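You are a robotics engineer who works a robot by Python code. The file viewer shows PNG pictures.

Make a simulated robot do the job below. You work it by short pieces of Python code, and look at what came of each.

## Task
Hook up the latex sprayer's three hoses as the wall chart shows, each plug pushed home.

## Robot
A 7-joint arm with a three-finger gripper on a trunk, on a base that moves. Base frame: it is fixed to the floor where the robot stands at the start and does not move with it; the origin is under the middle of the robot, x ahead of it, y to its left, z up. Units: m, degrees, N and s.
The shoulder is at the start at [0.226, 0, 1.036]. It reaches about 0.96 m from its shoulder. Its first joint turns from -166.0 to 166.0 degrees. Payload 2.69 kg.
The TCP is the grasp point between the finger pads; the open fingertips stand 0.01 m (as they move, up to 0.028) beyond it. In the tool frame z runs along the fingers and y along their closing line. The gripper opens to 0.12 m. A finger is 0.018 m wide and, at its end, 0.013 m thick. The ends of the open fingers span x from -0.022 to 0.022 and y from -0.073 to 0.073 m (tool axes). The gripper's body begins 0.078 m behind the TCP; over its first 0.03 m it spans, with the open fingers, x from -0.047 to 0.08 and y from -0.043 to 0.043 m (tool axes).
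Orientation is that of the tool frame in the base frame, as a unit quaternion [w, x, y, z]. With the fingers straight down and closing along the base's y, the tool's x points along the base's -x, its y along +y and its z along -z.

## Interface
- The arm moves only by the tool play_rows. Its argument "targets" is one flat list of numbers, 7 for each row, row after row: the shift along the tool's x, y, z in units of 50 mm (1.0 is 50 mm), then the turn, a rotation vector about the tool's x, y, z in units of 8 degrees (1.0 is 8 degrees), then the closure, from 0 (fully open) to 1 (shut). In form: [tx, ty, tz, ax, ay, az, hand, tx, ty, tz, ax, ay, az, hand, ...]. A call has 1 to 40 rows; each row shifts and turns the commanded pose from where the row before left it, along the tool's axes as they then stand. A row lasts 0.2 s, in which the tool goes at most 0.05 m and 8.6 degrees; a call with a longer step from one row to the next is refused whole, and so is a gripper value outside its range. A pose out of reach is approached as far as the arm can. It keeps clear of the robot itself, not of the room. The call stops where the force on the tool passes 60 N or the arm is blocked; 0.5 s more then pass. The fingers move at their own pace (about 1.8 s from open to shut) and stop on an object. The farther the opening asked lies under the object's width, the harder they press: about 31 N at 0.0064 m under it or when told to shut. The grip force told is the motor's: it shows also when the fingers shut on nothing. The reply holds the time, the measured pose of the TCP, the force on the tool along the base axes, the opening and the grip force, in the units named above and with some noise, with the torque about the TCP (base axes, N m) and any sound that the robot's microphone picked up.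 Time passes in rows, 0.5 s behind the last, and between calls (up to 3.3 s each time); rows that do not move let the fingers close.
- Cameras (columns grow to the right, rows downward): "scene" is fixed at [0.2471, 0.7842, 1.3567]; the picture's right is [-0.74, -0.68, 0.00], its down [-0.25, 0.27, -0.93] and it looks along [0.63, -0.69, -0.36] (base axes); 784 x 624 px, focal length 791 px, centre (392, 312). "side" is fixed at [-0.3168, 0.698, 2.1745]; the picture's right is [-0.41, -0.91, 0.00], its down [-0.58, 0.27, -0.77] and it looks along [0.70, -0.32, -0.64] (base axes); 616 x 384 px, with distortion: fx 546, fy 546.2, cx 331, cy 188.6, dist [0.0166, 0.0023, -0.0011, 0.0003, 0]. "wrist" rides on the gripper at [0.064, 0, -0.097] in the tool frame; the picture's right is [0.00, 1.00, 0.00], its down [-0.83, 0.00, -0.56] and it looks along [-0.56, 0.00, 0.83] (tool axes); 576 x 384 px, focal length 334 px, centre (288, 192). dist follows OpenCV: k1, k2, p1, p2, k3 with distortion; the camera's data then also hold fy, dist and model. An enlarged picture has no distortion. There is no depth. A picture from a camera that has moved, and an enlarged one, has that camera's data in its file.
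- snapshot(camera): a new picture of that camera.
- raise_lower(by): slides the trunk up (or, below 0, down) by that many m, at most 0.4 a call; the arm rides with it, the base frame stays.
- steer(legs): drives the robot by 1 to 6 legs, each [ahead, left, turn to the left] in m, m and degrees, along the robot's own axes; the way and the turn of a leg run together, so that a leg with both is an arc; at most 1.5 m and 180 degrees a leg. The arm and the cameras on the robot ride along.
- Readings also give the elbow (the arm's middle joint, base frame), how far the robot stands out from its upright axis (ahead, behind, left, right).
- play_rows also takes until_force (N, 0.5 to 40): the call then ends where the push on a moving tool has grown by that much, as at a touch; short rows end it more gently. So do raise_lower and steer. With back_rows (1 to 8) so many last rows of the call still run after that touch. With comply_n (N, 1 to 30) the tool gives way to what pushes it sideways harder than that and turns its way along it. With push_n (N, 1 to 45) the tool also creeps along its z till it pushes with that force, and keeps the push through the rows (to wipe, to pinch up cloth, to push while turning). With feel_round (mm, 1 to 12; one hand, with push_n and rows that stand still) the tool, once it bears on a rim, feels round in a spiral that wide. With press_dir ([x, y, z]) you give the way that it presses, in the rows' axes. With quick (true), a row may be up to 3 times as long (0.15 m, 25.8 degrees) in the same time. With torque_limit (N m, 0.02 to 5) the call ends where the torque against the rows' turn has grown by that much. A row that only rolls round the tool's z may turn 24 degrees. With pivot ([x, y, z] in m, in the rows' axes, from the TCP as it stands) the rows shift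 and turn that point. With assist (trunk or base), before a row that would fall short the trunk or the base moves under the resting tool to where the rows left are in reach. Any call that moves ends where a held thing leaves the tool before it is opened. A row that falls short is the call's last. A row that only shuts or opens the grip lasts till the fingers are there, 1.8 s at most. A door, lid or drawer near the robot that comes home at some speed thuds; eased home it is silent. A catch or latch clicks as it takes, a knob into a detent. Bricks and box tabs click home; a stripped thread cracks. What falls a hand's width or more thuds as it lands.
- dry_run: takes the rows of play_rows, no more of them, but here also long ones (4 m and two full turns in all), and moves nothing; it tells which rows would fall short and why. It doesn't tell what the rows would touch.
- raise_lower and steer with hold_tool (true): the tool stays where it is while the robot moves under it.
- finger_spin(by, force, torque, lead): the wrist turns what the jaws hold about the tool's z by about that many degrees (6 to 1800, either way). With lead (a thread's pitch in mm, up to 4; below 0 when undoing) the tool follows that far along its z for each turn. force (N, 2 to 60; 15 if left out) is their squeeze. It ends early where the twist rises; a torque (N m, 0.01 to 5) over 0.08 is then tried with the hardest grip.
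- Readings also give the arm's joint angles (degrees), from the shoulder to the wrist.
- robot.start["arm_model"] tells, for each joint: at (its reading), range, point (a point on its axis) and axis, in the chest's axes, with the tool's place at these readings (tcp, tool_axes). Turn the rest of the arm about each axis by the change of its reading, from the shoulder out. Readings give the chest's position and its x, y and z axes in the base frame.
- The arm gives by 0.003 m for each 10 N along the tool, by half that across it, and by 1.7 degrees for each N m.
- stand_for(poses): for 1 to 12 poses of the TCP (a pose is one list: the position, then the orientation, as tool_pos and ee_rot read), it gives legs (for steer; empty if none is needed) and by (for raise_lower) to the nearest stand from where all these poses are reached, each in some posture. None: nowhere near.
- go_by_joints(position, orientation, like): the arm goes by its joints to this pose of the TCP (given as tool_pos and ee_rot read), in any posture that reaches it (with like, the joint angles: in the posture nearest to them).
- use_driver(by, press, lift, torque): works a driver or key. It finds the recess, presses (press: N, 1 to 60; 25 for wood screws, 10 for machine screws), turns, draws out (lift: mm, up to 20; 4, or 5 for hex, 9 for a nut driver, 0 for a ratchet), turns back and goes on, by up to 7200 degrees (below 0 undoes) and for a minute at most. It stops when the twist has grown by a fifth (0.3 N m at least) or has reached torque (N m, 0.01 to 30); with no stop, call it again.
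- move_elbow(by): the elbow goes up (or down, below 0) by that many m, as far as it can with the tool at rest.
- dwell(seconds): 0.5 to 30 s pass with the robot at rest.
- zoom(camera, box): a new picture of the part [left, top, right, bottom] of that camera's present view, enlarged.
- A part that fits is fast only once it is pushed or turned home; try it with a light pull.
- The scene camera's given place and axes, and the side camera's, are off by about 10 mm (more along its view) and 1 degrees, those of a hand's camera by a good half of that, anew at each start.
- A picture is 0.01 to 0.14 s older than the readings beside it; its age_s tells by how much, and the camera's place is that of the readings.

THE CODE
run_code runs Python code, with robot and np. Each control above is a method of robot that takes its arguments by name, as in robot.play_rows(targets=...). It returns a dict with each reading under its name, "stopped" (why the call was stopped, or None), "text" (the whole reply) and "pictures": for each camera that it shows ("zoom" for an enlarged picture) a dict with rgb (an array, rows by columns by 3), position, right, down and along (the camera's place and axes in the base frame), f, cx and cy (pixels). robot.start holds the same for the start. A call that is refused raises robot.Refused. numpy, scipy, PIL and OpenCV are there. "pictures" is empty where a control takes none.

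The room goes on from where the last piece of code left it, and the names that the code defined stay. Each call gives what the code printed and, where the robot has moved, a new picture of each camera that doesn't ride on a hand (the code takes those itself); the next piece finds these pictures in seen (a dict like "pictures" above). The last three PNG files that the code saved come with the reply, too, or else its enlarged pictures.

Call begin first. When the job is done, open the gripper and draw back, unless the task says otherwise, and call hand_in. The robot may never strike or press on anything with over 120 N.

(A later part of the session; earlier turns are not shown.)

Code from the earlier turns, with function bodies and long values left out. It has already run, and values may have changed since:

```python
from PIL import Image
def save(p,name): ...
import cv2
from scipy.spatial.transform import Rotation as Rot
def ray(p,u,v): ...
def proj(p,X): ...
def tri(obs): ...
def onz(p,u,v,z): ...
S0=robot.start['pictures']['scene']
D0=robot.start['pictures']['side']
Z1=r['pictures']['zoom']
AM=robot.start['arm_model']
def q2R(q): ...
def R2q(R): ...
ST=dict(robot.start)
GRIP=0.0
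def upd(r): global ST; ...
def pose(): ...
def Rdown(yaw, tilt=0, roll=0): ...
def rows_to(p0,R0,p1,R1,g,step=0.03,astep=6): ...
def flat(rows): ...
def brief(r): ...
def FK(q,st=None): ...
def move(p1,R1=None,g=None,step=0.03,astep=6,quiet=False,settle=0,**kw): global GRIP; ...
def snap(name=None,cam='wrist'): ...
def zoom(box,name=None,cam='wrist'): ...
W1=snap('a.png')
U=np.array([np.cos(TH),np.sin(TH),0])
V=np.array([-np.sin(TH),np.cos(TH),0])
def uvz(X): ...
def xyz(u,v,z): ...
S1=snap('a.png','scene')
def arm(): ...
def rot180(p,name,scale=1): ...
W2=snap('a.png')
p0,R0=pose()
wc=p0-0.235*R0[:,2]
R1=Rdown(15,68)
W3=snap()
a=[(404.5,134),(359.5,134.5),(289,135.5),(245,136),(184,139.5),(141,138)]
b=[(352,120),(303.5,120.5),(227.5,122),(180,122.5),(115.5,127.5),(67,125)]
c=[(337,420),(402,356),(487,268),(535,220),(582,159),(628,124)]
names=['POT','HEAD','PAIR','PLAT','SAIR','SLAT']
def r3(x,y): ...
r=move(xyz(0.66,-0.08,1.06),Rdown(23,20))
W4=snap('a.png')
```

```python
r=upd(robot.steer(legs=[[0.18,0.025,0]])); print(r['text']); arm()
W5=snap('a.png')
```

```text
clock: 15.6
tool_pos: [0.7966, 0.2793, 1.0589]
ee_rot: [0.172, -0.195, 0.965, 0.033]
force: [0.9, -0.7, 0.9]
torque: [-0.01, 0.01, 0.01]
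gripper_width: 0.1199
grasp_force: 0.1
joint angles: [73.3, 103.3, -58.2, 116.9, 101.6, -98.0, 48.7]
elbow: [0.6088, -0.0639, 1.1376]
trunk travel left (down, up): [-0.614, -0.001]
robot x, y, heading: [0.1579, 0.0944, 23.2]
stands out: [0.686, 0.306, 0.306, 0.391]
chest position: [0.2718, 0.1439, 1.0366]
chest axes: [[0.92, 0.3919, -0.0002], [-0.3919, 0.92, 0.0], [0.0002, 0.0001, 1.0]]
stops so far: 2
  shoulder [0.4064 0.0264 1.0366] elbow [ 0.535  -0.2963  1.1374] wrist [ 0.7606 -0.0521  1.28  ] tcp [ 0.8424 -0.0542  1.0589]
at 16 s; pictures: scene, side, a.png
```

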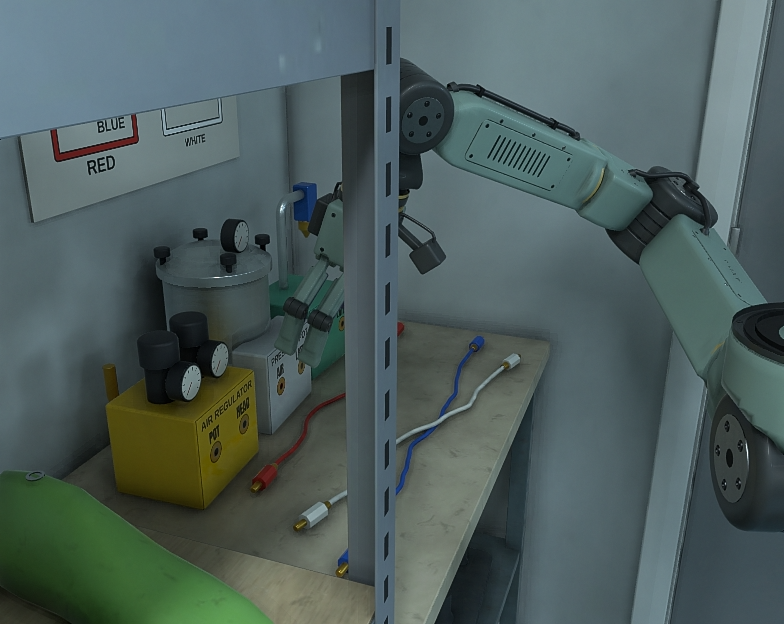

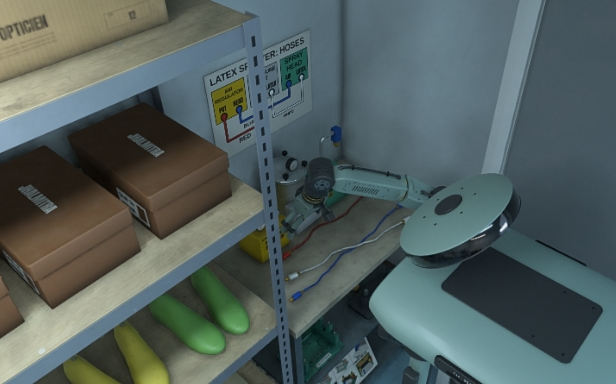

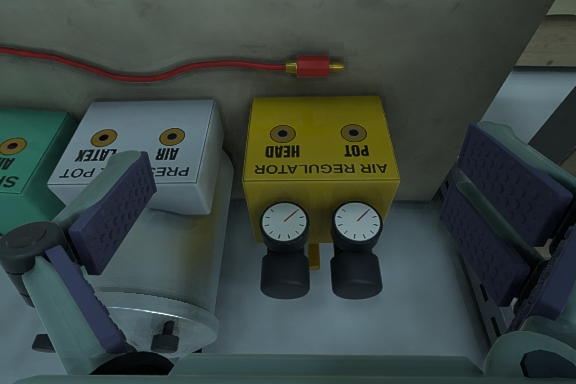

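```python
LO=np.array(AM['range'])[:,0];HI=np.array(AM['range'])[:,1]
def ik_step(q,p,R):
    q=np.array(q,float)
    for it in range(8):
        t,Rt,_=FK(q);e=np.r_[p-t,Rot.from_matrix(R@Rt.T).as_rotvec()]
        if np.linalg.norm(e)<2e-4: break
        J=np.zeros((6,7))
        for i in range(7):
            d=q.copy();d[i]+=0.05;t2,R2,_=FK(d);J[:,i]=np.r_[t2-t,Rot.from_matrix(R2@Rt.T).as_rotvec()]/np.radians(0.05)
        q=q+np.degrees(J.T@np.linalg.solve(J@J.T+1e-5*np.eye(6),e))
    return q
def predict(p0,R0,p1,R1,q0,n=None):
    rv=Rot.from_matrix(R0.T@R1).as_rotvec();n=n or int(max(2,np.linalg.norm(p1-p0)/0.03,np.degrees(np.linalg.norm(rv))/8))
    q=np.array(q0,float);Q=[]
    for i in range(1,n+1):
        q=ik_step(q,p0+(p1-p0)*i/n,R0@Rot.from_rotvec(rv*i/n).as_matrix());Q.append(q)
    return np.array(Q)
def worst_elbow(p,R):
    s=FK(ST['joint angles'])[2][1];w=p-0.2355*R[:,2];d=np.linalg.norm(w-s);a=(w-s)/d
    h=np.sqrt(max(0,0.362**2-(d/2)**2));return ((s+w)/2)@V-h*np.sqrt(1-(a@V)**2)
EV=-0.385
def go(p1,R1=None,g=None,step=0.03,astep=6,quiet=False,**kw):
    p0,R0=pose();p1=np.asarray(p1,float)
    if R1 is None: R1=R0
    rv=Rot.from_matrix(R0.T@R1).as_rotvec()
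    P=lambda t:(p0+(p1-p0)*t,R0@Rot.from_rotvec(rv*t).as_matrix())
    risky=min(worst_elbow(*P(t)) for t in np.linspace(0,1,8))<EV
    n=int(max(1,np.ceil(np.linalg.norm(p1-p0)/0.07),np.ceil(np.degrees(np.linalg.norm(rv))/30))) if risky else 1
    for i in range(1,n+1):
        pa,Ra=pose();pb,Rb=P(i/n)
        if risky:
            ev=min(FK(q)[2][3]@V for q in predict(pa,Ra,pb,Rb,ST['joint angles']))
            if ev<EV: arm(); raise RuntimeError('elbow would come near the door: %.3f'%ev)
        r=move(pb,Rb,g,step,astep,quiet=True,**kw)
        if r['stopped'] or 'leant' in r['text'] or 'out of reach' in r['text']:
            print(r['text'])
            if not kw.get('until_force'): raise RuntimeError('stopped')
            break
    if not quiet: state()
    return r
def ypr(R):
    M=R@np.diag([-1.,1,-1]);y,x,t=Rot.from_matrix(M).as_euler('ZXY',degrees=True);return np.array([y,-t,x])
def state():
    p,R=pose();print('  tcp',uvz(p),'yaw,tilt,roll',ypr(R).round(1),'F',uvz(np.array(ST['force'])).round(1),'w',ST['gripper_width'],'gf',ST['grasp_force'],'elbow',uvz(np.array(ST['elbow'])).round(3),'q',ST['joint angles'])
VIEWS=[]
def view(name=None):
    p=snap(name);p['tp'],p['tR']=pose();return p
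SOCK={'POT':xyz(0.962,0.004,0.912),'HEAD':xyz(0.963,-0.059,0.912),'PAIR':xyz(0.968,-0.160,0.912),'PLAT':xyz(0.970,-0.223,0.912),'SAIR':xyz(0.982,-0.316,0.912),'SLAT':xyz(0.975,-0.377,0.912)}
def sockviews(names,half=28):
    w=view();out={}
    for n in names:
        u,v=proj(w,SOCK[n])
        if half*1.5<u<576-half*1.5 and half<v<384-half:
            out[n]=zoom([u-half*1.5,v-half,u+half*1.5,v+half])
    w['z']=out;VIEWS.append(w);return w
go(xyz(0.84,-0.07,0.98),Rdown(23,25))
w=sockviews(names);save(w,'a.png');save(w['z']['HEAD'],'b.png')
print({k:v for k,v in w['z']['HEAD'].items() if k!='rgb'})
```

```text
tcp [ 0.8392 -0.0696  0.9824] yaw,tilt,roll [22.8 25.   0.1] F [ 0.1 -0.3 -0.3] w 0.1199 gf 0.0 elbow [ 0.504 -0.321  1.08 ] q [79.3, 94.5, -65.0, 127.7, 90.0, -90.7, 49.5]
{'position': array([0.7101, 0.2243, 1.0424]), 'right': array([-0.391 ,  0.9204, -0.0021]), 'down': array([0.4752, 0.2039, 0.8559]), 'along': array([ 0.7882,  0.3337, -0.5171]), 'f': 2288.7, 'cx': 178.3, 'cy': 164.6, 'age_s': 0.021}
at 17 s; pictures: scene, side, a.png, b.png
```

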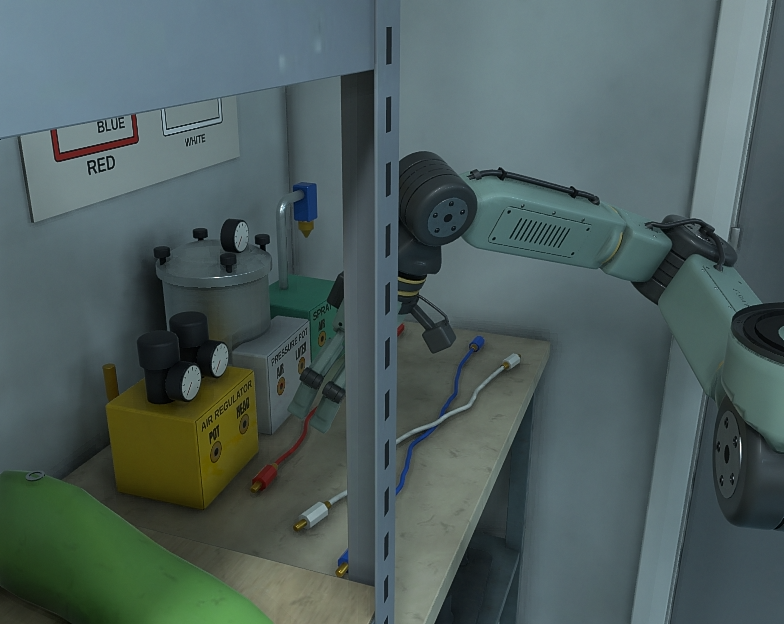

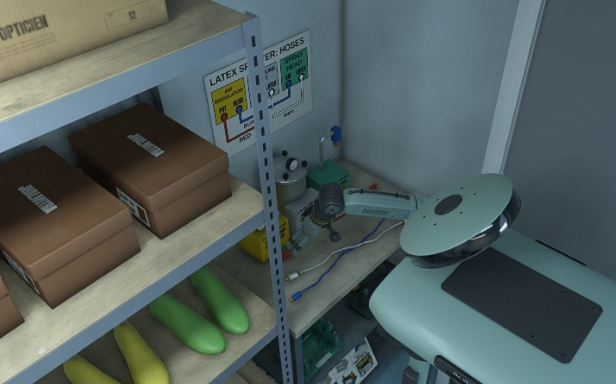

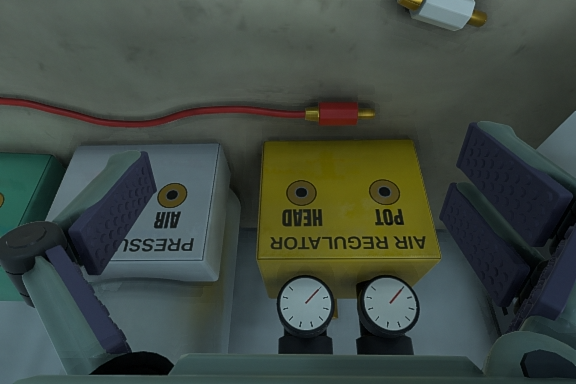

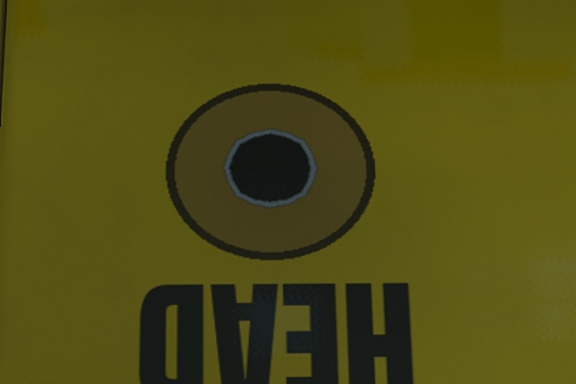

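```python
for (u,v,z,yaw,tilt,roll) in [(0.85,-0.02,0.96,23,10,0),(0.86,-0.09,0.96,48,15,0),(0.85,-0.16,0.97,23,35,0),(0.87,-0.19,0.96,23,5,0),(0.86,-0.20,0.96,-5,15,0)]:
    go(xyz(u,v,z),Rdown(yaw,tilt,roll)); w=sockviews(names)
ims=[Image.fromarray(v['rgb']) for v in VIEWS]
def montage(ims,cols,name,scale=1):
    ims=[Image.fromarray(np.asarray(i['rgb']).astype('uint8')) if isinstance(i,dict) else i for i in ims]
    w,h=int(ims[0].width*scale),int(ims[0].height*scale);rows=(len(ims)+cols-1)//cols
    M=Image.new('RGB',(w*cols,h*rows))
    for k,i in enumerate(ims): M.paste(i.resize((w,h),Image.LANCZOS),((k%cols)*w,(k//cols)*h))
    M.save(name)
montage(ims,2,'a.png')
```

```text
tcp [ 0.8518 -0.0205  0.9573] yaw,tilt,roll [23.3 10.  -0.2] F [ 0.2 -0.2 -0.2] w 0.1199 gf 0.0 elbow [ 0.58  -0.285  1.102] q [66.2, 98.7, -70.9, 117.7, 98.4, -96.8, 53.2]
  tcp [ 0.8578 -0.0893  0.9609] yaw,tilt,roll [47.7 15.2  0.3] F [ 0.1 -0.3  0.6] w 0.1199 gf 0.1 elbow [ 0.53  -0.317  1.059] q [75.4, 91.7, -67.0, 114.6, 97.5, -95.5, 16.1]
  tcp [ 0.8504 -0.1599  0.9719] yaw,tilt,roll [23.4 35.  -0.2] F [-0.7 -1.  -0.1] w 0.1199 gf 0.0 elbow [ 0.432 -0.337  1.018] q [90.9, 86.0, -64.6, 127.0, 81.9, -84.1, 34.4]
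  tcp [ 0.8697 -0.1897  0.9577] yaw,tilt,roll [23.   5.1  0.1] F [ 0.3  0.7 -0.5] w 0.1199 gf 0.1 elbow [ 0.523 -0.312  1.092] q [76.4, 97.1, -72.9, 100.1, 98.2, -100.9, 25.8]
  tcp [ 0.8597 -0.1992  0.96  ] yaw,tilt,roll [-5.1 14.8 -0. ] F [ 0.   0.3 -0.4] w 0.1199 gf 0.0 elbow [ 0.489 -0.319  1.099] q [82.2, 98.2, -73.0, 110.1, 91.1, -95.0, 57.0]
at 25 s; pictures: scene, side, a.png
```

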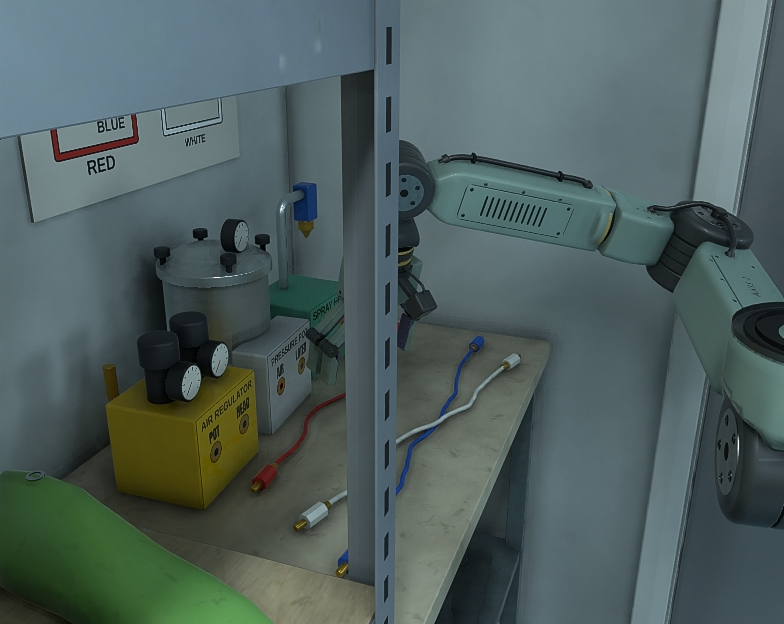

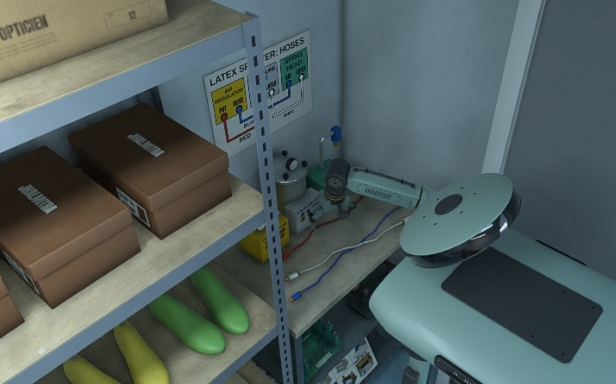

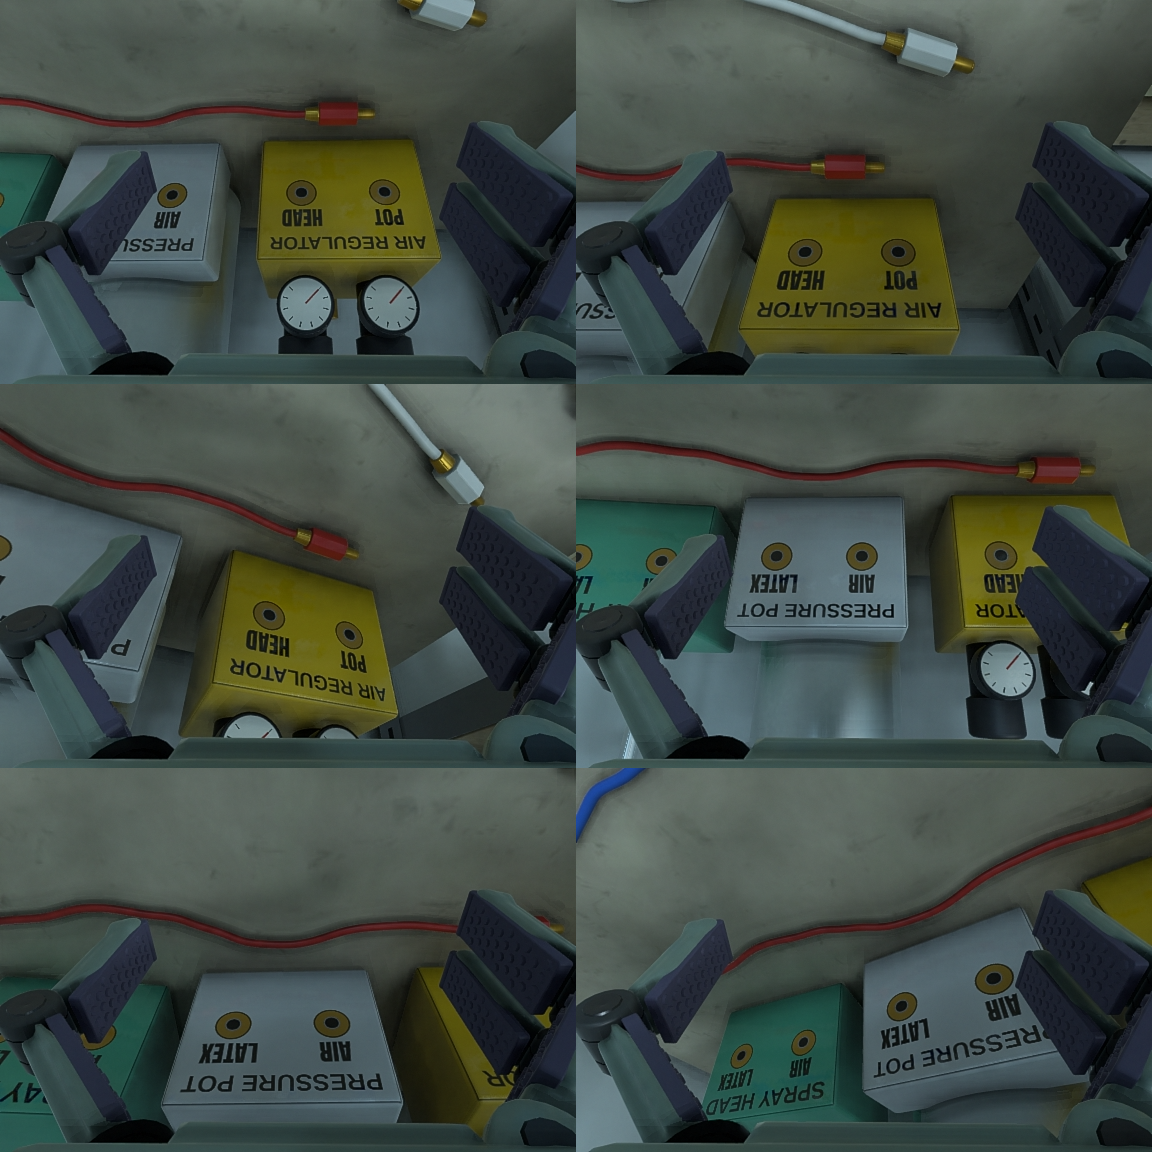

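```python
for (u,v,z,yaw,tilt,roll) in [(0.88,-0.30,0.96,23,10,0),(0.88,-0.35,0.96,33,15,0),(0.86,-0.36,0.98,-15,10,0),(0.80,-0.36,1.0,-45,5,0)]:
    go(xyz(u,v,z),Rdown(yaw,tilt,roll)); w=sockviews(names)
montage(VIEWS[-4:],2,'a.png')
```

```text
tcp [ 0.8809 -0.3013  0.9609] yaw,tilt,roll [22.8 10.3 -0.1] F [ 0.5 -0.9 -0.8] w 0.1199 gf 0.1 elbow [ 0.496 -0.323  1.081] q [81.2, 95.3, -72.4, 88.9, 93.5, -97.6, 9.1]
  tcp [ 0.8796 -0.3505  0.9593] yaw,tilt,roll [33.3 14.9 -0.1] F [ 0.5 -1.  -0.7] w 0.1199 gf 0.1 elbow [ 0.479 -0.329  1.07 ] q [83.9, 93.3, -71.3, 83.4, 93.7, -94.2, -9.6]
  tcp [ 0.8593 -0.3607  0.982 ] yaw,tilt,roll [-15.1  10.   -0.2] F [-0.2 -0.1 -0.2] w 0.1199 gf 0.1 elbow [ 0.482 -0.321  1.103] q [83.2, 99.7, -74.1, 84.2, 91.7, -99.2, 40.2]
  tcp [ 0.8015 -0.3584  0.9997] yaw,tilt,roll [-45.    4.7  -0.3] F [-0.3  0.2 -0.3] w 0.1199 gf 0.1 elbow [ 0.446 -0.319  1.138] q [89.4, 105.2, -76.4, 87.7, 100.5, -102.3, 69.0]
at 31 s; pictures: scene, side, a.png
```

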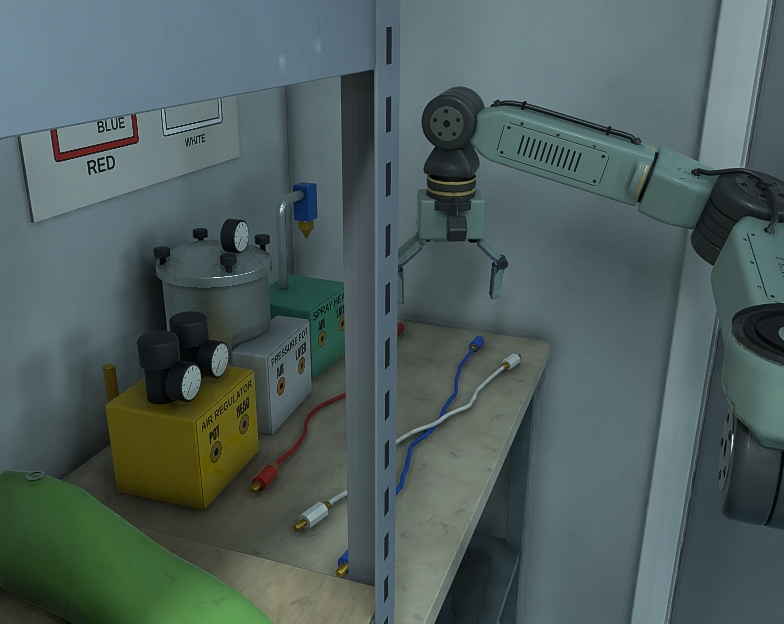

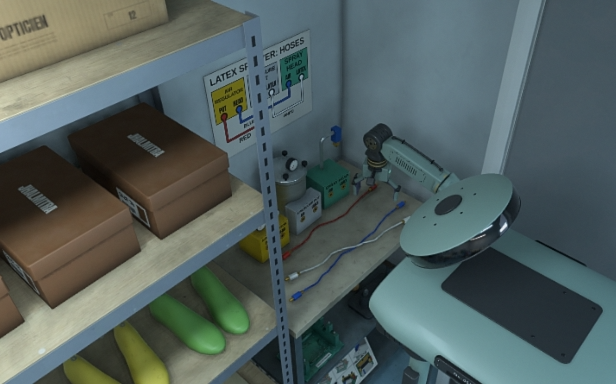

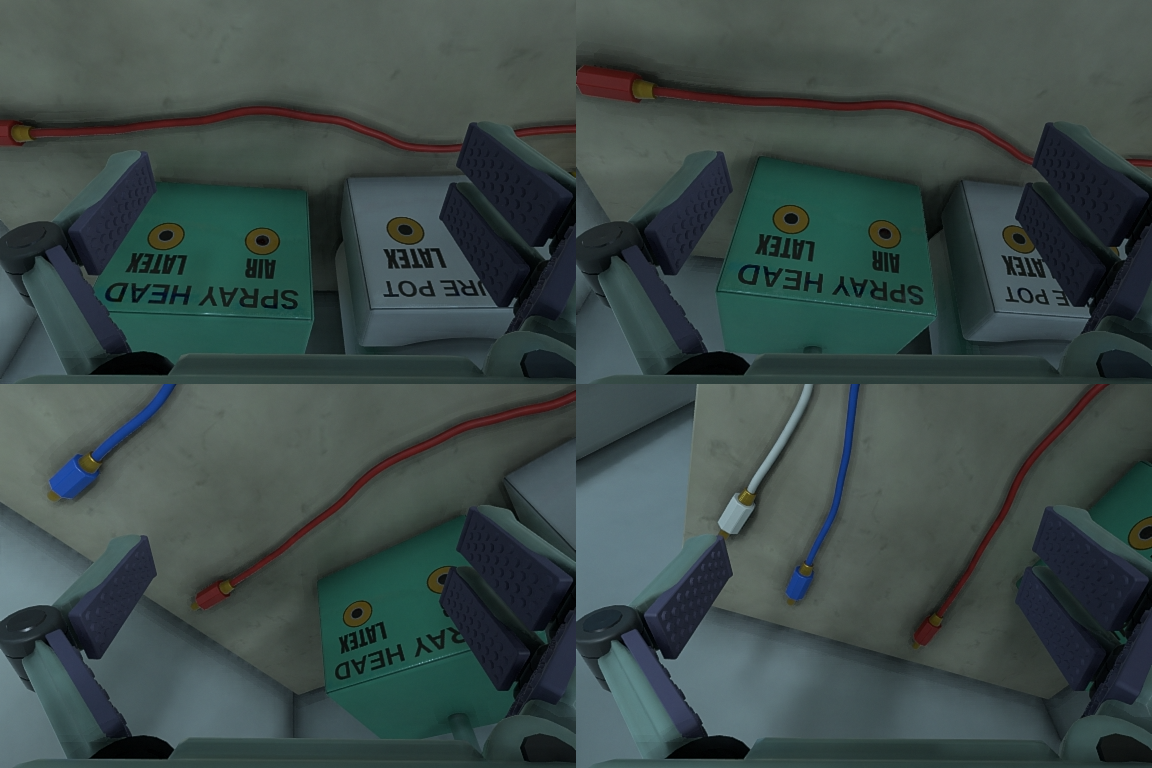

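```python
def findhole(z,X=None):
    im=cv2.GaussianBlur(np.asarray(z['rgb']).astype(np.float32),(0,0),1.2)
    g=im.max(2);best=None
    for th in (34,40,46,52):
        m=(g<th).astype(np.uint8)
        m=cv2.morphologyEx(m,cv2.MORPH_OPEN,np.ones((5,5),np.uint8))
        cs,_=cv2.findContours(m,cv2.RETR_LIST,cv2.CHAIN_APPROX_NONE)
        for c in cs:
            A=cv2.contourArea(c)
            if A<600 or A>30000 or len(c)<20: continue
            e=cv2.fitEllipse(c);Ae=np.pi*e[1][0]*e[1][1]/4
            if not(0.985<A/Ae<1.015) or min(e[1])/max(e[1])<0.4: continue
            cx,cy=e[0]
            if not(0<=cx<g.shape[1] and 0<=cy<g.shape[0]) or g[int(cy),int(cx)]>th: continue
            # ring round it must be brass coloured
            pts=cv2.ellipse2Poly((int(cx),int(cy)),(int(e[1][0]*0.85),int(e[1][1]*0.85)),int(e[2]),0,360,15)
            if pts.min()<0 or pts[:,0].max()>=g.shape[1] or pts[:,1].max()>=g.shape[0]: continue
            col=im[pts[:,1],pts[:,0]]
            if np.mean(col[:,0]>col[:,2]+12)<0.95: continue
            best=e
        if best: break
    return best
OBS=[];tiles=[]
for i,w in enumerate(VIEWS):
    for n,z in w['z'].items():
        e=findhole(z);im=np.array(z['rgb']).astype('uint8').copy()
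        if e: 
            OBS.append((i,n,z,e[0][0]+0.5,e[0][1]+0.5,max(e[1])));cv2.ellipse(im,e,(255,0,0),2)
        cv2.putText(im,'%d %s'%(i,n),(10,50),0,1.6,(255,255,255),3);tiles.append(Image.fromarray(im))
montage(tiles,6,'a.png',0.4);print(len(OBS),len(tiles))
```

```text
23 34
at 31 s; pictures: a.png
```

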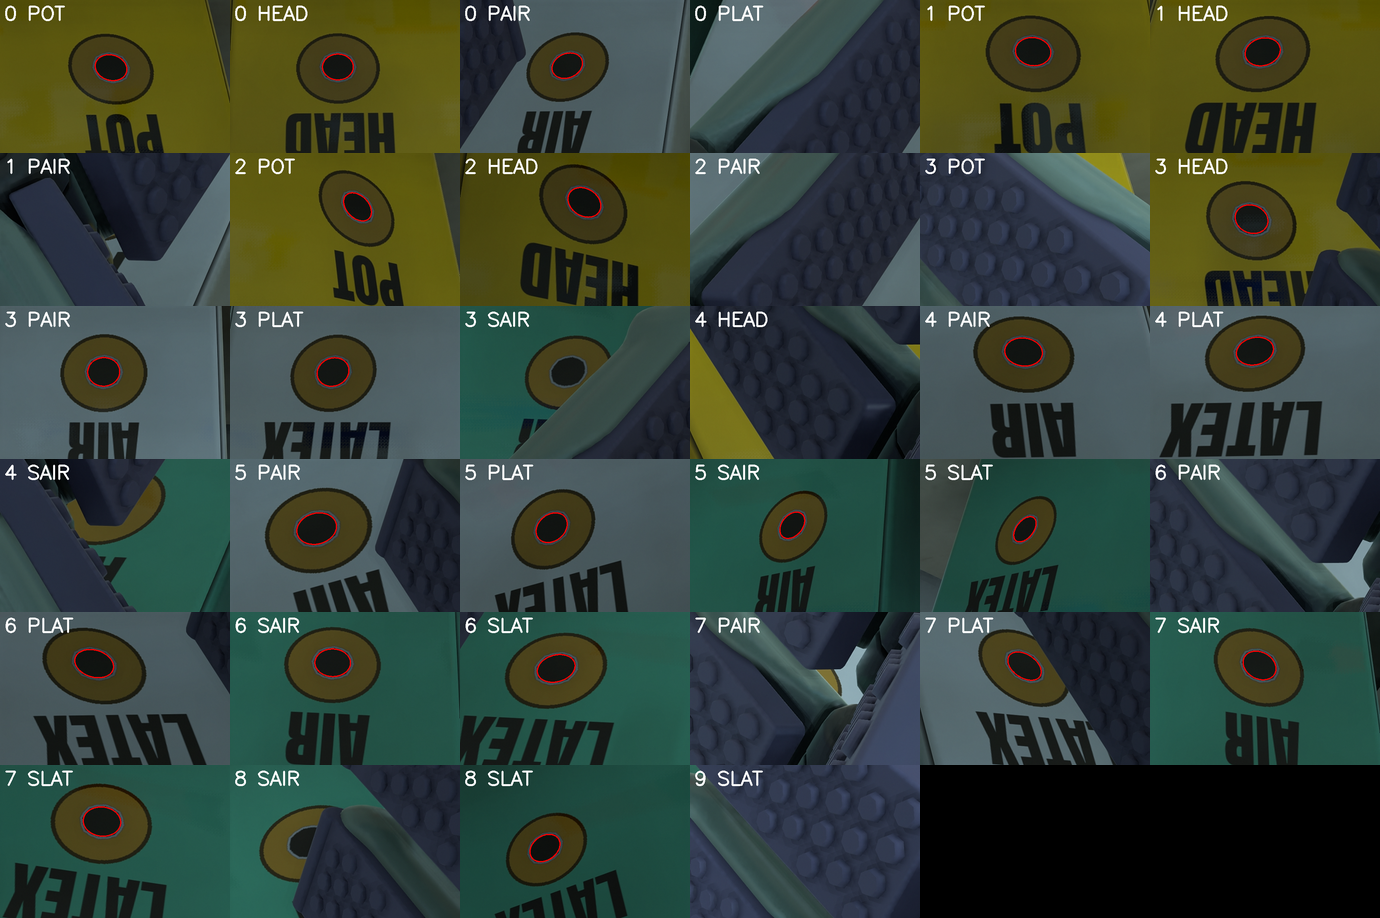

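```python
from scipy.optimize import least_squares
CAL=np.zeros(7)
def fix(p,cal=None):
    cal=CAL if cal is None else cal
    M=np.array([p['right'],p['down'],p['along']],float).T
    M2=M@Rot.from_rotvec(cal[3:6]).as_matrix()
    q=dict(p);q['position']=np.array(p['position'])+M@cal[:3];q['right'],q['down'],q['along']=M2.T;q['f']=p['f']*(1+cal[6])
    return q
def res(x,prior=True):
    cal=x[:7];S=dict(zip(names,x[7:].reshape(6,3)));out=[]
    for i,n,z,u,v,d in OBS:
        q=fix(z,cal);dist=np.linalg.norm(S[n]-q['position'])
        out+=list((proj(q,S[n])-[u,v])/q['f']*dist/0.0003)
    if prior: out+=list(cal[:3]/0.005)+list(cal[3:6]/np.radians(0.6))+[cal[6]/0.002]
    return np.array(out)
x0=np.r_[np.zeros(7),np.concatenate([SOCK[n] for n in names])]
s=least_squares(res,x0,x_scale=0.001)
cov=np.linalg.inv(s.jac.T@s.jac);sd=np.sqrt(np.diag(cov))
print('cal',s.x[:3]*1000,np.degrees(s.x[3:6]),s.x[6],'sd',sd[:3]*1000,np.degrees(sd[3:6]))
print('resid mm',(res(s.x,False)*0.3).round(2))
for k,n in enumerate(names): print(n,uvz(s.x[7+3*k:10+3*k]),sd[7+3*k:10+3*k]*1000)
CAL=s.x[:7].copy();SOCK={n:s.x[7+3*k:10+3*k].copy() for k,n in enumerate(names)}
for a,b in [('POT','HEAD'),('PAIR','PLAT'),('SAIR','SLAT')]:
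    d=SOCK[a]-SOCK[b];print(a,np.linalg.norm(d),np.degrees(np.arctan2(d[1],d[0]))-90)
for w in VIEWS: print((w['tR'].T@(w['position']-w['tp'])*1000).round(1),w['tR'].T@w['along'])
```

```text
cal [-8.0305  3.5373 -9.4529] [ 0.1281  0.2763 -0.1648] -0.0009045446636436371 sd [0.9543 0.8965 0.7055] [0.2199 0.2073 0.0721]
resid mm [ 0.08 -0.4   0.27 -0.91  0.03 -0.89 -0.13  0.24  0.07  0.14  0.    0.17 -0.87 -0.15  0.46  0.7   0.8   0.74  0.54  0.48 -0.12  0.44 -0.41  0.46
 -0.66 -0.01 -0.28 -0.11 -0.16  0.14 -0.22  0.3   0.33  0.14  0.45  0.44  0.45  0.55 -0.16 -0.91 -0.23 -0.57 -0.49 -0.6   0.21 -0.4 ]
POT [ 0.9532 -0.0038  0.9168] [0.6603 0.6687 1.1583]
HEAD [ 0.9576 -0.0672  0.9146] [0.5397 0.5511 1.0445]
PAIR [ 0.961  -0.1692  0.9155] [0.7689 0.5486 0.9762]
PLAT [ 0.9637 -0.2331  0.915 ] [0.4155 0.4802 0.9849]
SAIR [ 0.9758 -0.3258  0.9152] [0.5072 0.5704 1.1524]
SLAT [ 0.9713 -0.3893  0.9151] [0.7212 0.5309 1.2394]
POT 0.0636427724872262 26.92611493290474
PAIR 0.06399632294500245 25.395925396918813
SAIR 0.06358003210803945 18.875468039527604
[ 63.4  -1.5 -95.8] [-0.5571  0.0004  0.8305]
[ 63.5  -0.2 -97.6] [-0.5567  0.0003  0.8307]
[ 63.2  -1.8 -97. ] [-0.553   0.0011  0.8332]
[ 64.2  -2.3 -94.4] [-0.5531  0.0007  0.833 ]
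[ 63.1  -1.  -96.2] [-0.555   0.      0.8319]
[ 62.8  -1.1 -97.3] [-0.5564  0.003   0.8309]
[ 63.8  -1.2 -96. ] [-0.5555  0.0018  0.8316]
[ 62.   -1.1 -95.4] [-0.5562  0.0043  0.831 ]
[ 64.1   1.8 -96.2] [-0.5564  0.0023  0.8309]
[ 63.1  -1.1 -95. ] [-0.5554  0.0036  0.8317]
at 31 s; pictures: none, as the robot has not moved
```

```python
rs=[robot.snapshot(camera='wrist') for i in range(6)]
print(rs[0].keys())
for r_ in rs: p=r_['pictures']['wrist'];print(p['position'],p['along'],p['right'])
for w in VIEWS[:3]:
    print('--',w['position'],[z['position'] for z in w['z'].values()])
F=[fix(w) for w in VIEWS]
def T(*o):
    X,e=tri([(F[i],u,v) for i,u,v in o]);return uvz(X),e
print('red L tip',T((0,374,113),(1,885-576,166),(2,357,553-384),(3,1094-576,469-384)))
print('red L rear',T((0,306,114),(1,812-576,167),(2,297,535-384),(3,1019-576,469-384)))
print('white L tip',T((0,486,19),(1,974-576,67)))
print('red R tip',T((8,194,605-384),(9,918-576,645-384)))
print('red R rear',T((8,231,585-384),(9,938-576,615-384),(6,33,133),(7,654-576,90)))
print('blue R tip',T((8,52,498-384),(9,791-576,603-384)))
print('blue R rear',T((8,96,458-384),(9,808-576,566-384)))
print('corner',T((8,297,694-384),(9,1047-576,698-384)))
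print('box corners',T((0,264,141),(1,776-576,198),(2,232,550-384),(3,951-576,495-384)),T((0,413,140),(1,934-576,199),(2,372,589-384)))
print('green corner',T((7,759-576,157),(8,317,578-384)))
for i,u,v in [(8,0,503-384),(8,90,560-384),(8,297,694-384),(9,720-576,608-384),(9,900-576,657-384),(9,697-576,0),(9,686-576,560-384)]: print(uvz(onz(F[i],u,v,0.86)))
```

```text
dict_keys(['stopped', 'text', 'taken', 'pictures'])
[0.8274 0.0327 1.0892] [ 0.4396 -0.4397 -0.7833] [ 0.7036  0.7106 -0.004 ]
[0.8274 0.0327 1.0892] [ 0.4396 -0.4397 -0.7833] [ 0.7036  0.7106 -0.004 ]
[0.8274 0.0327 1.0892] [ 0.4396 -0.4397 -0.7833] [ 0.7036  0.7106 -0.004 ]
[0.8274 0.0327 1.0892] [ 0.4396 -0.4397 -0.7833] [ 0.7036  0.7106 -0.004 ]
[0.8274 0.0327 1.0892] [ 0.4396 -0.4397 -0.7833] [ 0.7036  0.7106 -0.004 ]
[0.8274 0.0327 1.0892] [ 0.4396 -0.4397 -0.7833] [ 0.7036  0.7106 -0.004 ]
-- [0.7101 0.2243 1.0424] [array([0.7101, 0.2243, 1.0424]), array([0.7101, 0.2243, 1.0424]), array([0.7101, 0.2243, 1.0424]), array([0.7101, 0.2243, 1.0424])]
-- [0.719  0.2827 1.0423] [array([0.719 , 0.2827, 1.0423]), array([0.719 , 0.2827, 1.0423]), array([0.719 , 0.2827, 1.0423])]
-- [0.768  0.1876 1.0379] [array([0.768 , 0.1876, 1.0379]), array([0.768 , 0.1876, 1.0379]), array([0.768 , 0.1876, 1.0379])]
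red L tip (array([ 0.9186, -0.0129,  0.8672]), [0.0012, 0.0003, 0.0008, 0.0006])
red L rear (array([ 0.9188, -0.0642,  0.8691]), [0.0009, 0.0003, 0.0012, 0.0014])
white L tip (array([0.8453, 0.033 , 0.8686]), [0.0005, 0.0005])
red R tip (array([ 0.8948, -0.4832,  0.9103]), [0.0002, 0.0002])
red R rear (array([ 0.9189, -0.4746,  0.8735]), [0.0017, 0.002, 0.0014, 0.0009])
blue R tip (array([ 0.7848, -0.5232,  0.8638]), [0.0005, 0.0005])
blue R rear (array([ 0.7877, -0.4768,  0.8582]), [0.0009, 0.0009])
corner (array([ 1.0797, -0.5242,  0.8933]), [0.0003, 0.0003])
box corners (array([ 0.9609, -0.0987,  0.86  ]), [0.0009, 0.0008, 0.0008, 0.0006]) (array([0.9545, 0.0285, 0.8632]), [0.0011, 0.0006, 0.0017])
green corner (array([ 0.9658, -0.4178,  0.8672]), [0.0018, 0.0018])
[ 0.7634 -0.5624  0.86  ]
[ 0.8341 -0.5617  0.86  ]
[ 1.1329 -0.5633  0.86  ]
[ 0.722  -0.5599  0.86  ]
[ 0.9201 -0.5597  0.86  ]
[ 0.6821 -0.3663  0.86  ]
[ 0.6863 -0.5116  0.86  ]
at 31 s; pictures: none, as the robot has not moved
```

```python
F5=fix(W5);F4=fix(W4);F1=fix(W1);F2=fix(W2)
def TT(*o):
    X,e=tri(o);return uvz(X),e
print('gauge POT',TT((F[0],391,305),(F5,357,222),(F4,354,297)))
print('gauge HEAD',TT((F[0],305,304),(F5,285,222),(F[3],1008-576,669-384),(F4,306,297)))
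print('knob front top',TT((F5,357,277),(F4,354,331)),TT((F5,285,277),(F4,306,331)))
print('pot gauge',TT((F1,267,267),(F2,205,265),(S0,241,236)))
print('pot knob',TT((F5,166,330),(F2,247,249),(F1,299,252)))
print('lid front',TT((F5,100,297),(F2,208,229),(F1,270,233)))
print('pot box top',TT((F[3],745-576,626-384),(F[4],181,1104-768)),TT((F[3],906-576,626-384),(F[4],402,1104-768)))
go(xyz(0.85,-0.36,0.96),Rdown(-20,0))
def grip(g,n=1):
    global GRIP
    GRIP=g;r=upd(robot.play_rows(targets=flat([[0]*6+[g]]*n)));return r
def rest(t=0.6):
    return upd(robot.dwell(seconds=t))
r=grip(0.7);print(r['gripper_width']);rest();state();a=view()
r=grip(0.85);print(r['gripper_width']);rest();state();b=view()
montage([a,b],2,'a.png')
FA,FB=a,b
```

```text
gauge POT (array([ 0.9794, -0.0042,  0.995 ]), [0.0007, 0.0008, 0.0012])
gauge HEAD (array([ 0.9831, -0.0641,  0.9933]), [0.0016, 0.0004, 0.0011, 0.0005])
knob front top (array([1.0286, 0.0009, 1.0226]), [0.0005, 0.0005]) (array([ 1.0254, -0.063 ,  1.024 ]), [0.0006, 0.0006])
pot gauge (array([ 1.0232, -0.1963,  1.0951]), [0.0026, 0.0022, 0.0044])
pot knob (array([ 1.0001, -0.1461,  1.0777]), [0.0037, 0.0085, 0.0056])
lid front (array([ 0.9767, -0.1895,  1.0577]), [0.0029, 0.0049, 0.0031])
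pot box top (array([ 0.9674, -0.2529,  0.9666]), [0.0017, 0.0017]) (array([ 0.9645, -0.1378,  0.9667]), [0.0011, 0.0011])
  tcp [ 0.8497 -0.36    0.9591] yaw,tilt,roll [-19.8   0.2   0.4] F [-1.1 -0.3 -0.3] w 0.1199 gf 0.2 elbow [ 0.501 -0.315  1.11 ] q [80.5, 101.1, -79.6, 76.8, 98.8, -102.3, 41.1]
0.0357
  tcp [ 0.8494 -0.3601  0.9592] yaw,tilt,roll [-19.8   0.2   0.3] F [-0.6  0.8 -0.3] w 0.0357 gf 0.0 elbow [ 0.5   -0.316  1.112] q [80.6, 101.1, -79.5, 76.9, 98.8, -102.2, 41.2]
0.0175
  tcp [ 0.8494 -0.3601  0.9592] yaw,tilt,roll [-19.8   0.2   0.3] F [-0.3  0.   0.2] w 0.0175 gf 0.0 elbow [ 0.5   -0.316  1.112] q [80.6, 101.1, -79.5, 76.9, 98.8, -102.2, 41.2]
at 36 s; pictures: scene, side, a.png
```

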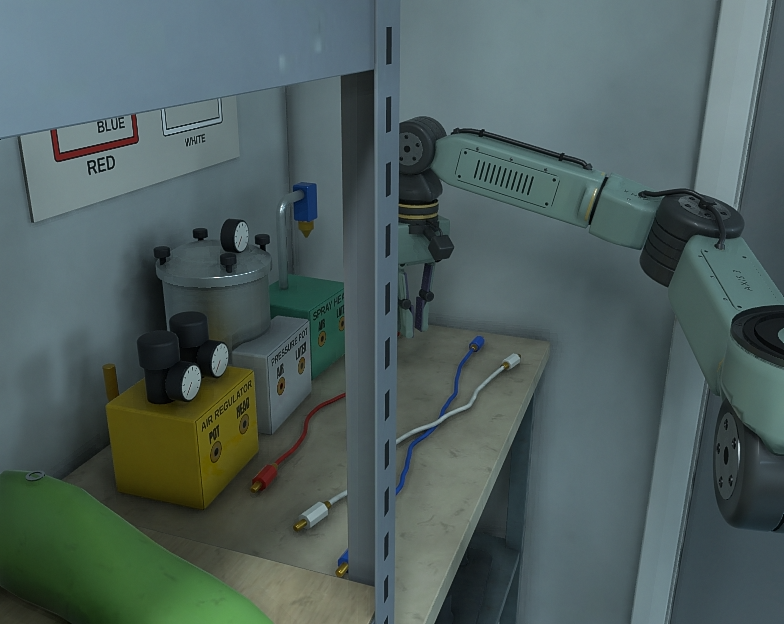

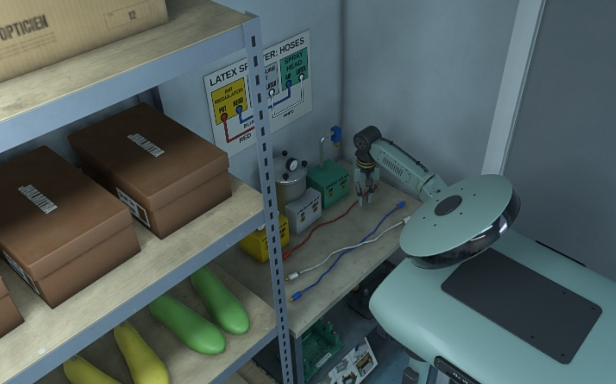

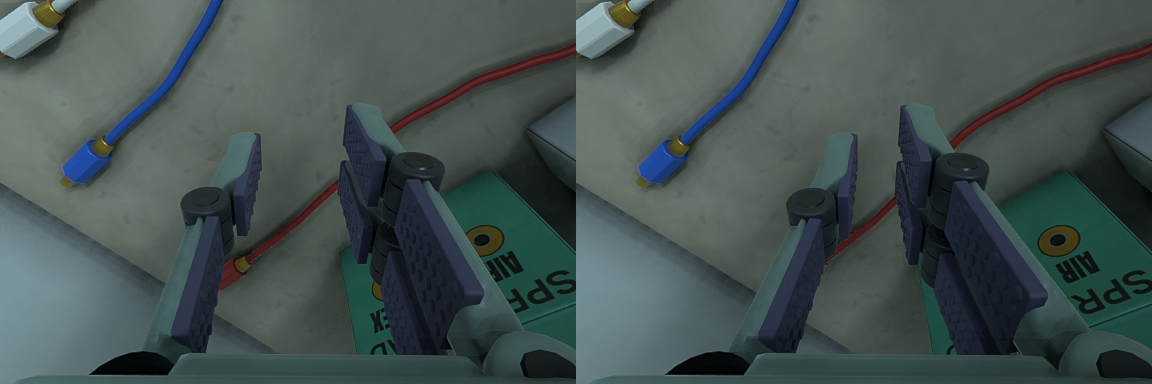

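```python
for w,wd in ((FA,0.0357),(FB,0.0175)):
    f=fix(w)
    print((w['tR'].T@(w['position']-w['tp'])*1000).round(2))
    for t in [(0.022,wd/2,0.028),(0.004,wd/2,0.028),(-0.004,wd/2,0.028),(-0.022,wd/2,0.028),(0.009,-wd/2,0.028),(-0.009,-wd/2,0.028)]:
        print(t,proj(f,w['tp']+w['tR']@np.array(t)).round(1))
zoom([240,90,400,250],'a.png')
go(xyz(0.85,-0.36,0.905),Rdown(-20,0))
r=move(xyz(0.85,-0.36,0.880),step=0.002,until_force=3);print(r['text']);state()
rest();state()
```

```text
[ 64.16   0.6  -95.21]
(0.022, 0.01785, 0.028) [348.6 101.8]
(0.004, 0.01785, 0.028) [344.  142.3]
(-0.004, 0.01785, 0.028) [342.2 158.6]
(-0.022, 0.01785, 0.028) [338.4 191.9]
(0.009, -0.01785, 0.028) [261.8 130.9]
(-0.009, -0.01785, 0.028) [263.1 167.6]
[ 64.16   0.6  -95.21]
(0.022, 0.00875, 0.028) [326.2 101.6]
(0.004, 0.00875, 0.028) [323.2 142.1]
(-0.004, 0.00875, 0.028) [321.9 158.4]
(-0.022, 0.00875, 0.028) [319.5 191.7]
(0.009, -0.00875, 0.028) [283.1 131.1]
(-0.009, -0.00875, 0.028) [283.  167.8]
  tcp [ 0.85   -0.3602  0.9037] yaw,tilt,roll [-20.4  -0.1  -0.1] F [ 0.1 -0.9 -0.5] w 0.0175 gf 0.0 elbow [ 0.496 -0.32   1.086] q [81.4, 96.8, -82.7, 79.9, 95.4, -98.5, 42.7]
  pos [ 0.9241 -0.0006  0.888 ] F [0.3, -0.4, 0.9] T [0.0, -0.02, 0.01] w 0.0175 gf 0.0 stop stopped in row 11: the force on the tool changed by as much as was asked; the commanded pose now lies on the row's line, as far along as the tool got 
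  q [81.6, 95.3, -83.3, 80.7, 94.1, -97.5, 43.1] elbow [0.5793, -0.1055, 1.0739]
clock: 39.6
tool_pos: [0.9241, -0.0006, 0.888]
ee_rot: [-0.001, 0.177, 0.984, 0.0]
force: [0.3, -0.4, 0.9]
torque: [0.0, -0.02, 0.01]
gripper_width: 0.0175
grasp_force: 0.0
joint angles: [81.6, 95.3, -83.3, 80.7, 94.1, -97.5, 43.1]
elbow: [0.5793, -0.1055, 1.0739]
joints allow a turn about the tool's z of: [130.0, -210.0]
trunk travel left (down, up): [-0.614, -0.001]
robot x, y, heading: [0.1583, 0.0947, 23.2]
stands out: [0.717, 0.306, 0.306, 0.437]
chest position: [0.2729, 0.1447, 1.0368]
chest axes: [[0.92, 0.3919, 0.0001], [-0.3919, 0.92, 0.0], [-0.0001, 0.0, 1.0]]
stops so far: 2
stopped in row 11: the force on the tool changed by as much as was asked; the commanded pose now lies on the row's line, as far along as the tool got
  tcp [ 0.8504 -0.3616  0.888 ] yaw,tilt,roll [-20.4  -0.1  -0. ] F [ 0.1 -0.5  0.9] w 0.0175 gf 0.0 elbow [ 0.492 -0.323  1.074] q [81.6, 95.3, -83.3, 80.7, 94.1, -97.5, 43.1]
  tcp [ 0.8499 -0.3607  0.8896] yaw,tilt,roll [-20.4  -0.1  -0. ] F [ 1.   0.4 -0.1] w 0.0175 gf 0.1 elbow [ 0.495 -0.324  1.075] q [81.8, 95.4, -83.2, 80.8, 94.2, -97.6, 43.1]
at 40 s; pictures: scene, side, a.png
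```

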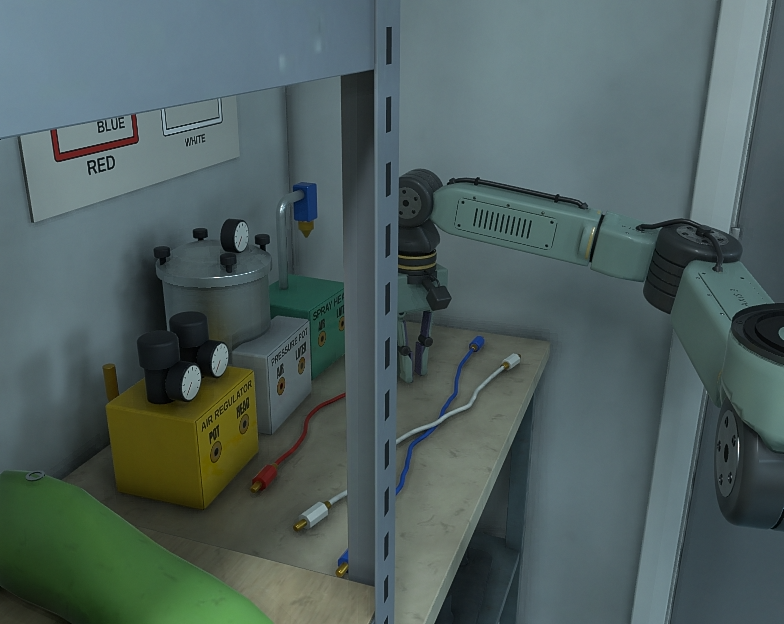

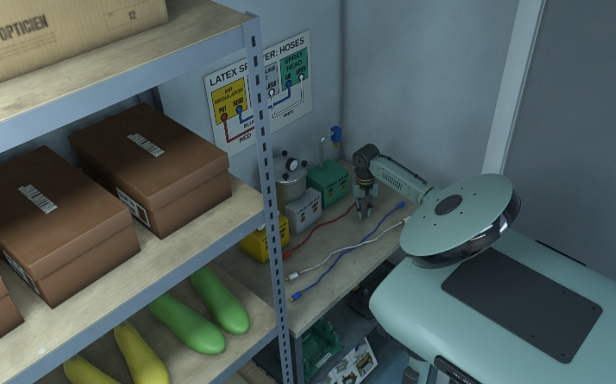

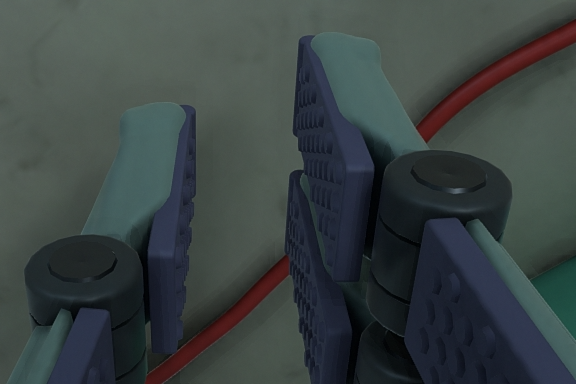

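```python
ZB=0.860
go(xyz(0.82,-0.38,0.97),Rdown(-40,5),g=0.7)
r=upd(robot.steer(legs=[[0.05,0,0]]));print(r['stopped'],r['robot x, y, heading']);arm()
go(xyz(0.895,-0.44,0.96),Rdown(-67,8));rest();state()
a=view('a.png')
print(proj(fix(a),xyz(0.92,-0.50,0.869)))
```

```text
tcp [ 0.8192 -0.3806  0.9683] yaw,tilt,roll [-39.8   4.8  -0.2] F [ 0.  -0.7  0. ] w 0.0355 gf 0.0 elbow [ 0.462 -0.326  1.118] q [86.8, 101.6, -77.9, 83.4, 96.1, -100.9, 61.1]
None [0.205, 0.1141, 23.0]
  shoulder [0.4572 0.0248 1.0348] elbow [ 0.5124 -0.3237  1.1143] wrist [ 0.861  -0.3633  1.2022] tcp [ 0.8699 -0.3807  0.9689]
  tcp [ 0.895  -0.4409  0.9597] yaw,tilt,roll [-67.    8.    0.2] F [ 0.2 -0.1  0.1] w 0.0355 gf 0.1 elbow [ 0.553 -0.314  1.119] q [79.8, 102.4, -82.7, 68.3, 91.1, -99.6, 78.8]
  tcp [ 0.8949 -0.4411  0.9596] yaw,tilt,roll [-67.    8.    0.2] F [-0.4 -0.2  0.6] w 0.0355 gf 0.2 elbow [ 0.554 -0.315  1.116] q [79.8, 102.3, -82.7, 68.3, 91.1, -99.5, 78.7]
[330.8186 163.9442]
at 45 s; pictures: scene, side, a.png
```

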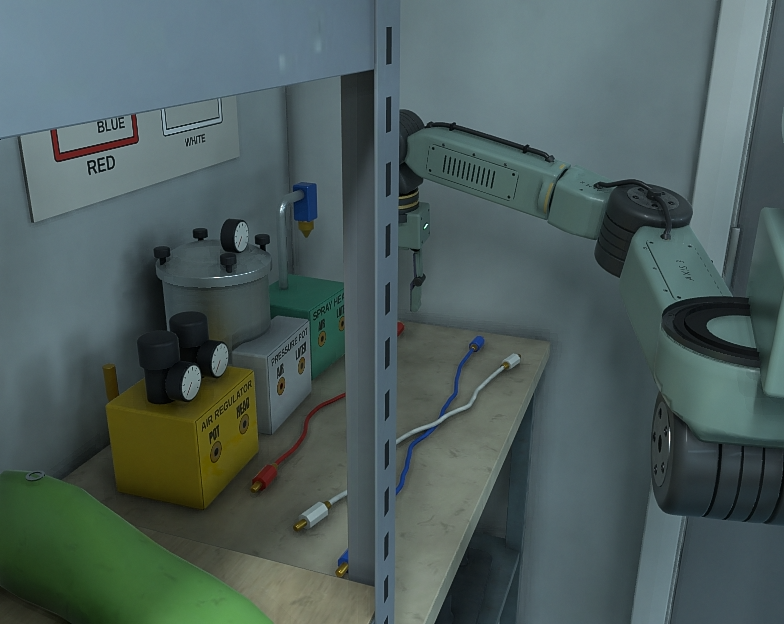

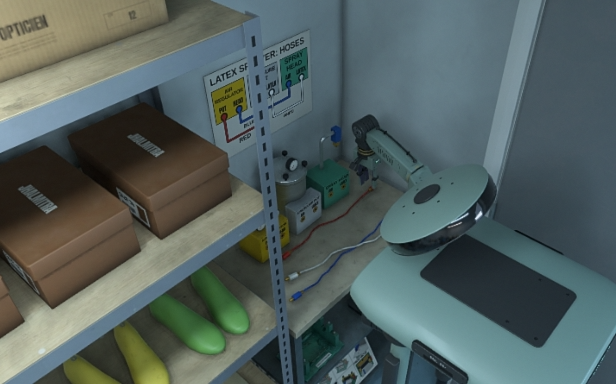

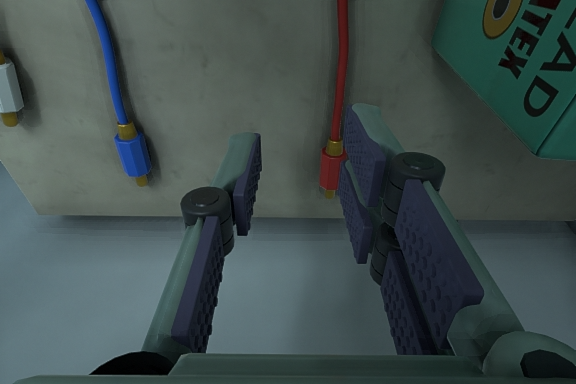

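```python
go(xyz(0.92,-0.470,0.93),Rdown(-67,8));rest();state()
a=view('a.png')
c=proj(fix(a),xyz(0.92,-0.50,0.869))
ZP=zoom([c[0]-75,c[1]-50,c[0]+75,c[1]+50],'b.png')
```

```text
tcp [ 0.9193 -0.4678  0.9305] yaw,tilt,roll [-67.    8.    0.2] F [-0.8 -0.   0.2] w 0.0355 gf 0.0 elbow [ 0.588 -0.304  1.101] q [74.3, 99.7, -84.8, 57.7, 87.9, -97.1, 73.1]
  tcp [ 0.9194 -0.4676  0.9306] yaw,tilt,roll [-66.9   8.    0.2] F [-0.1  0.8 -0.7] w 0.0355 gf 0.1 elbow [ 0.588 -0.304  1.101] q [74.3, 99.7, -84.8, 57.7, 87.9, -97.1, 73.1]
at 47 s; pictures: scene, side, a.png, b.png
```

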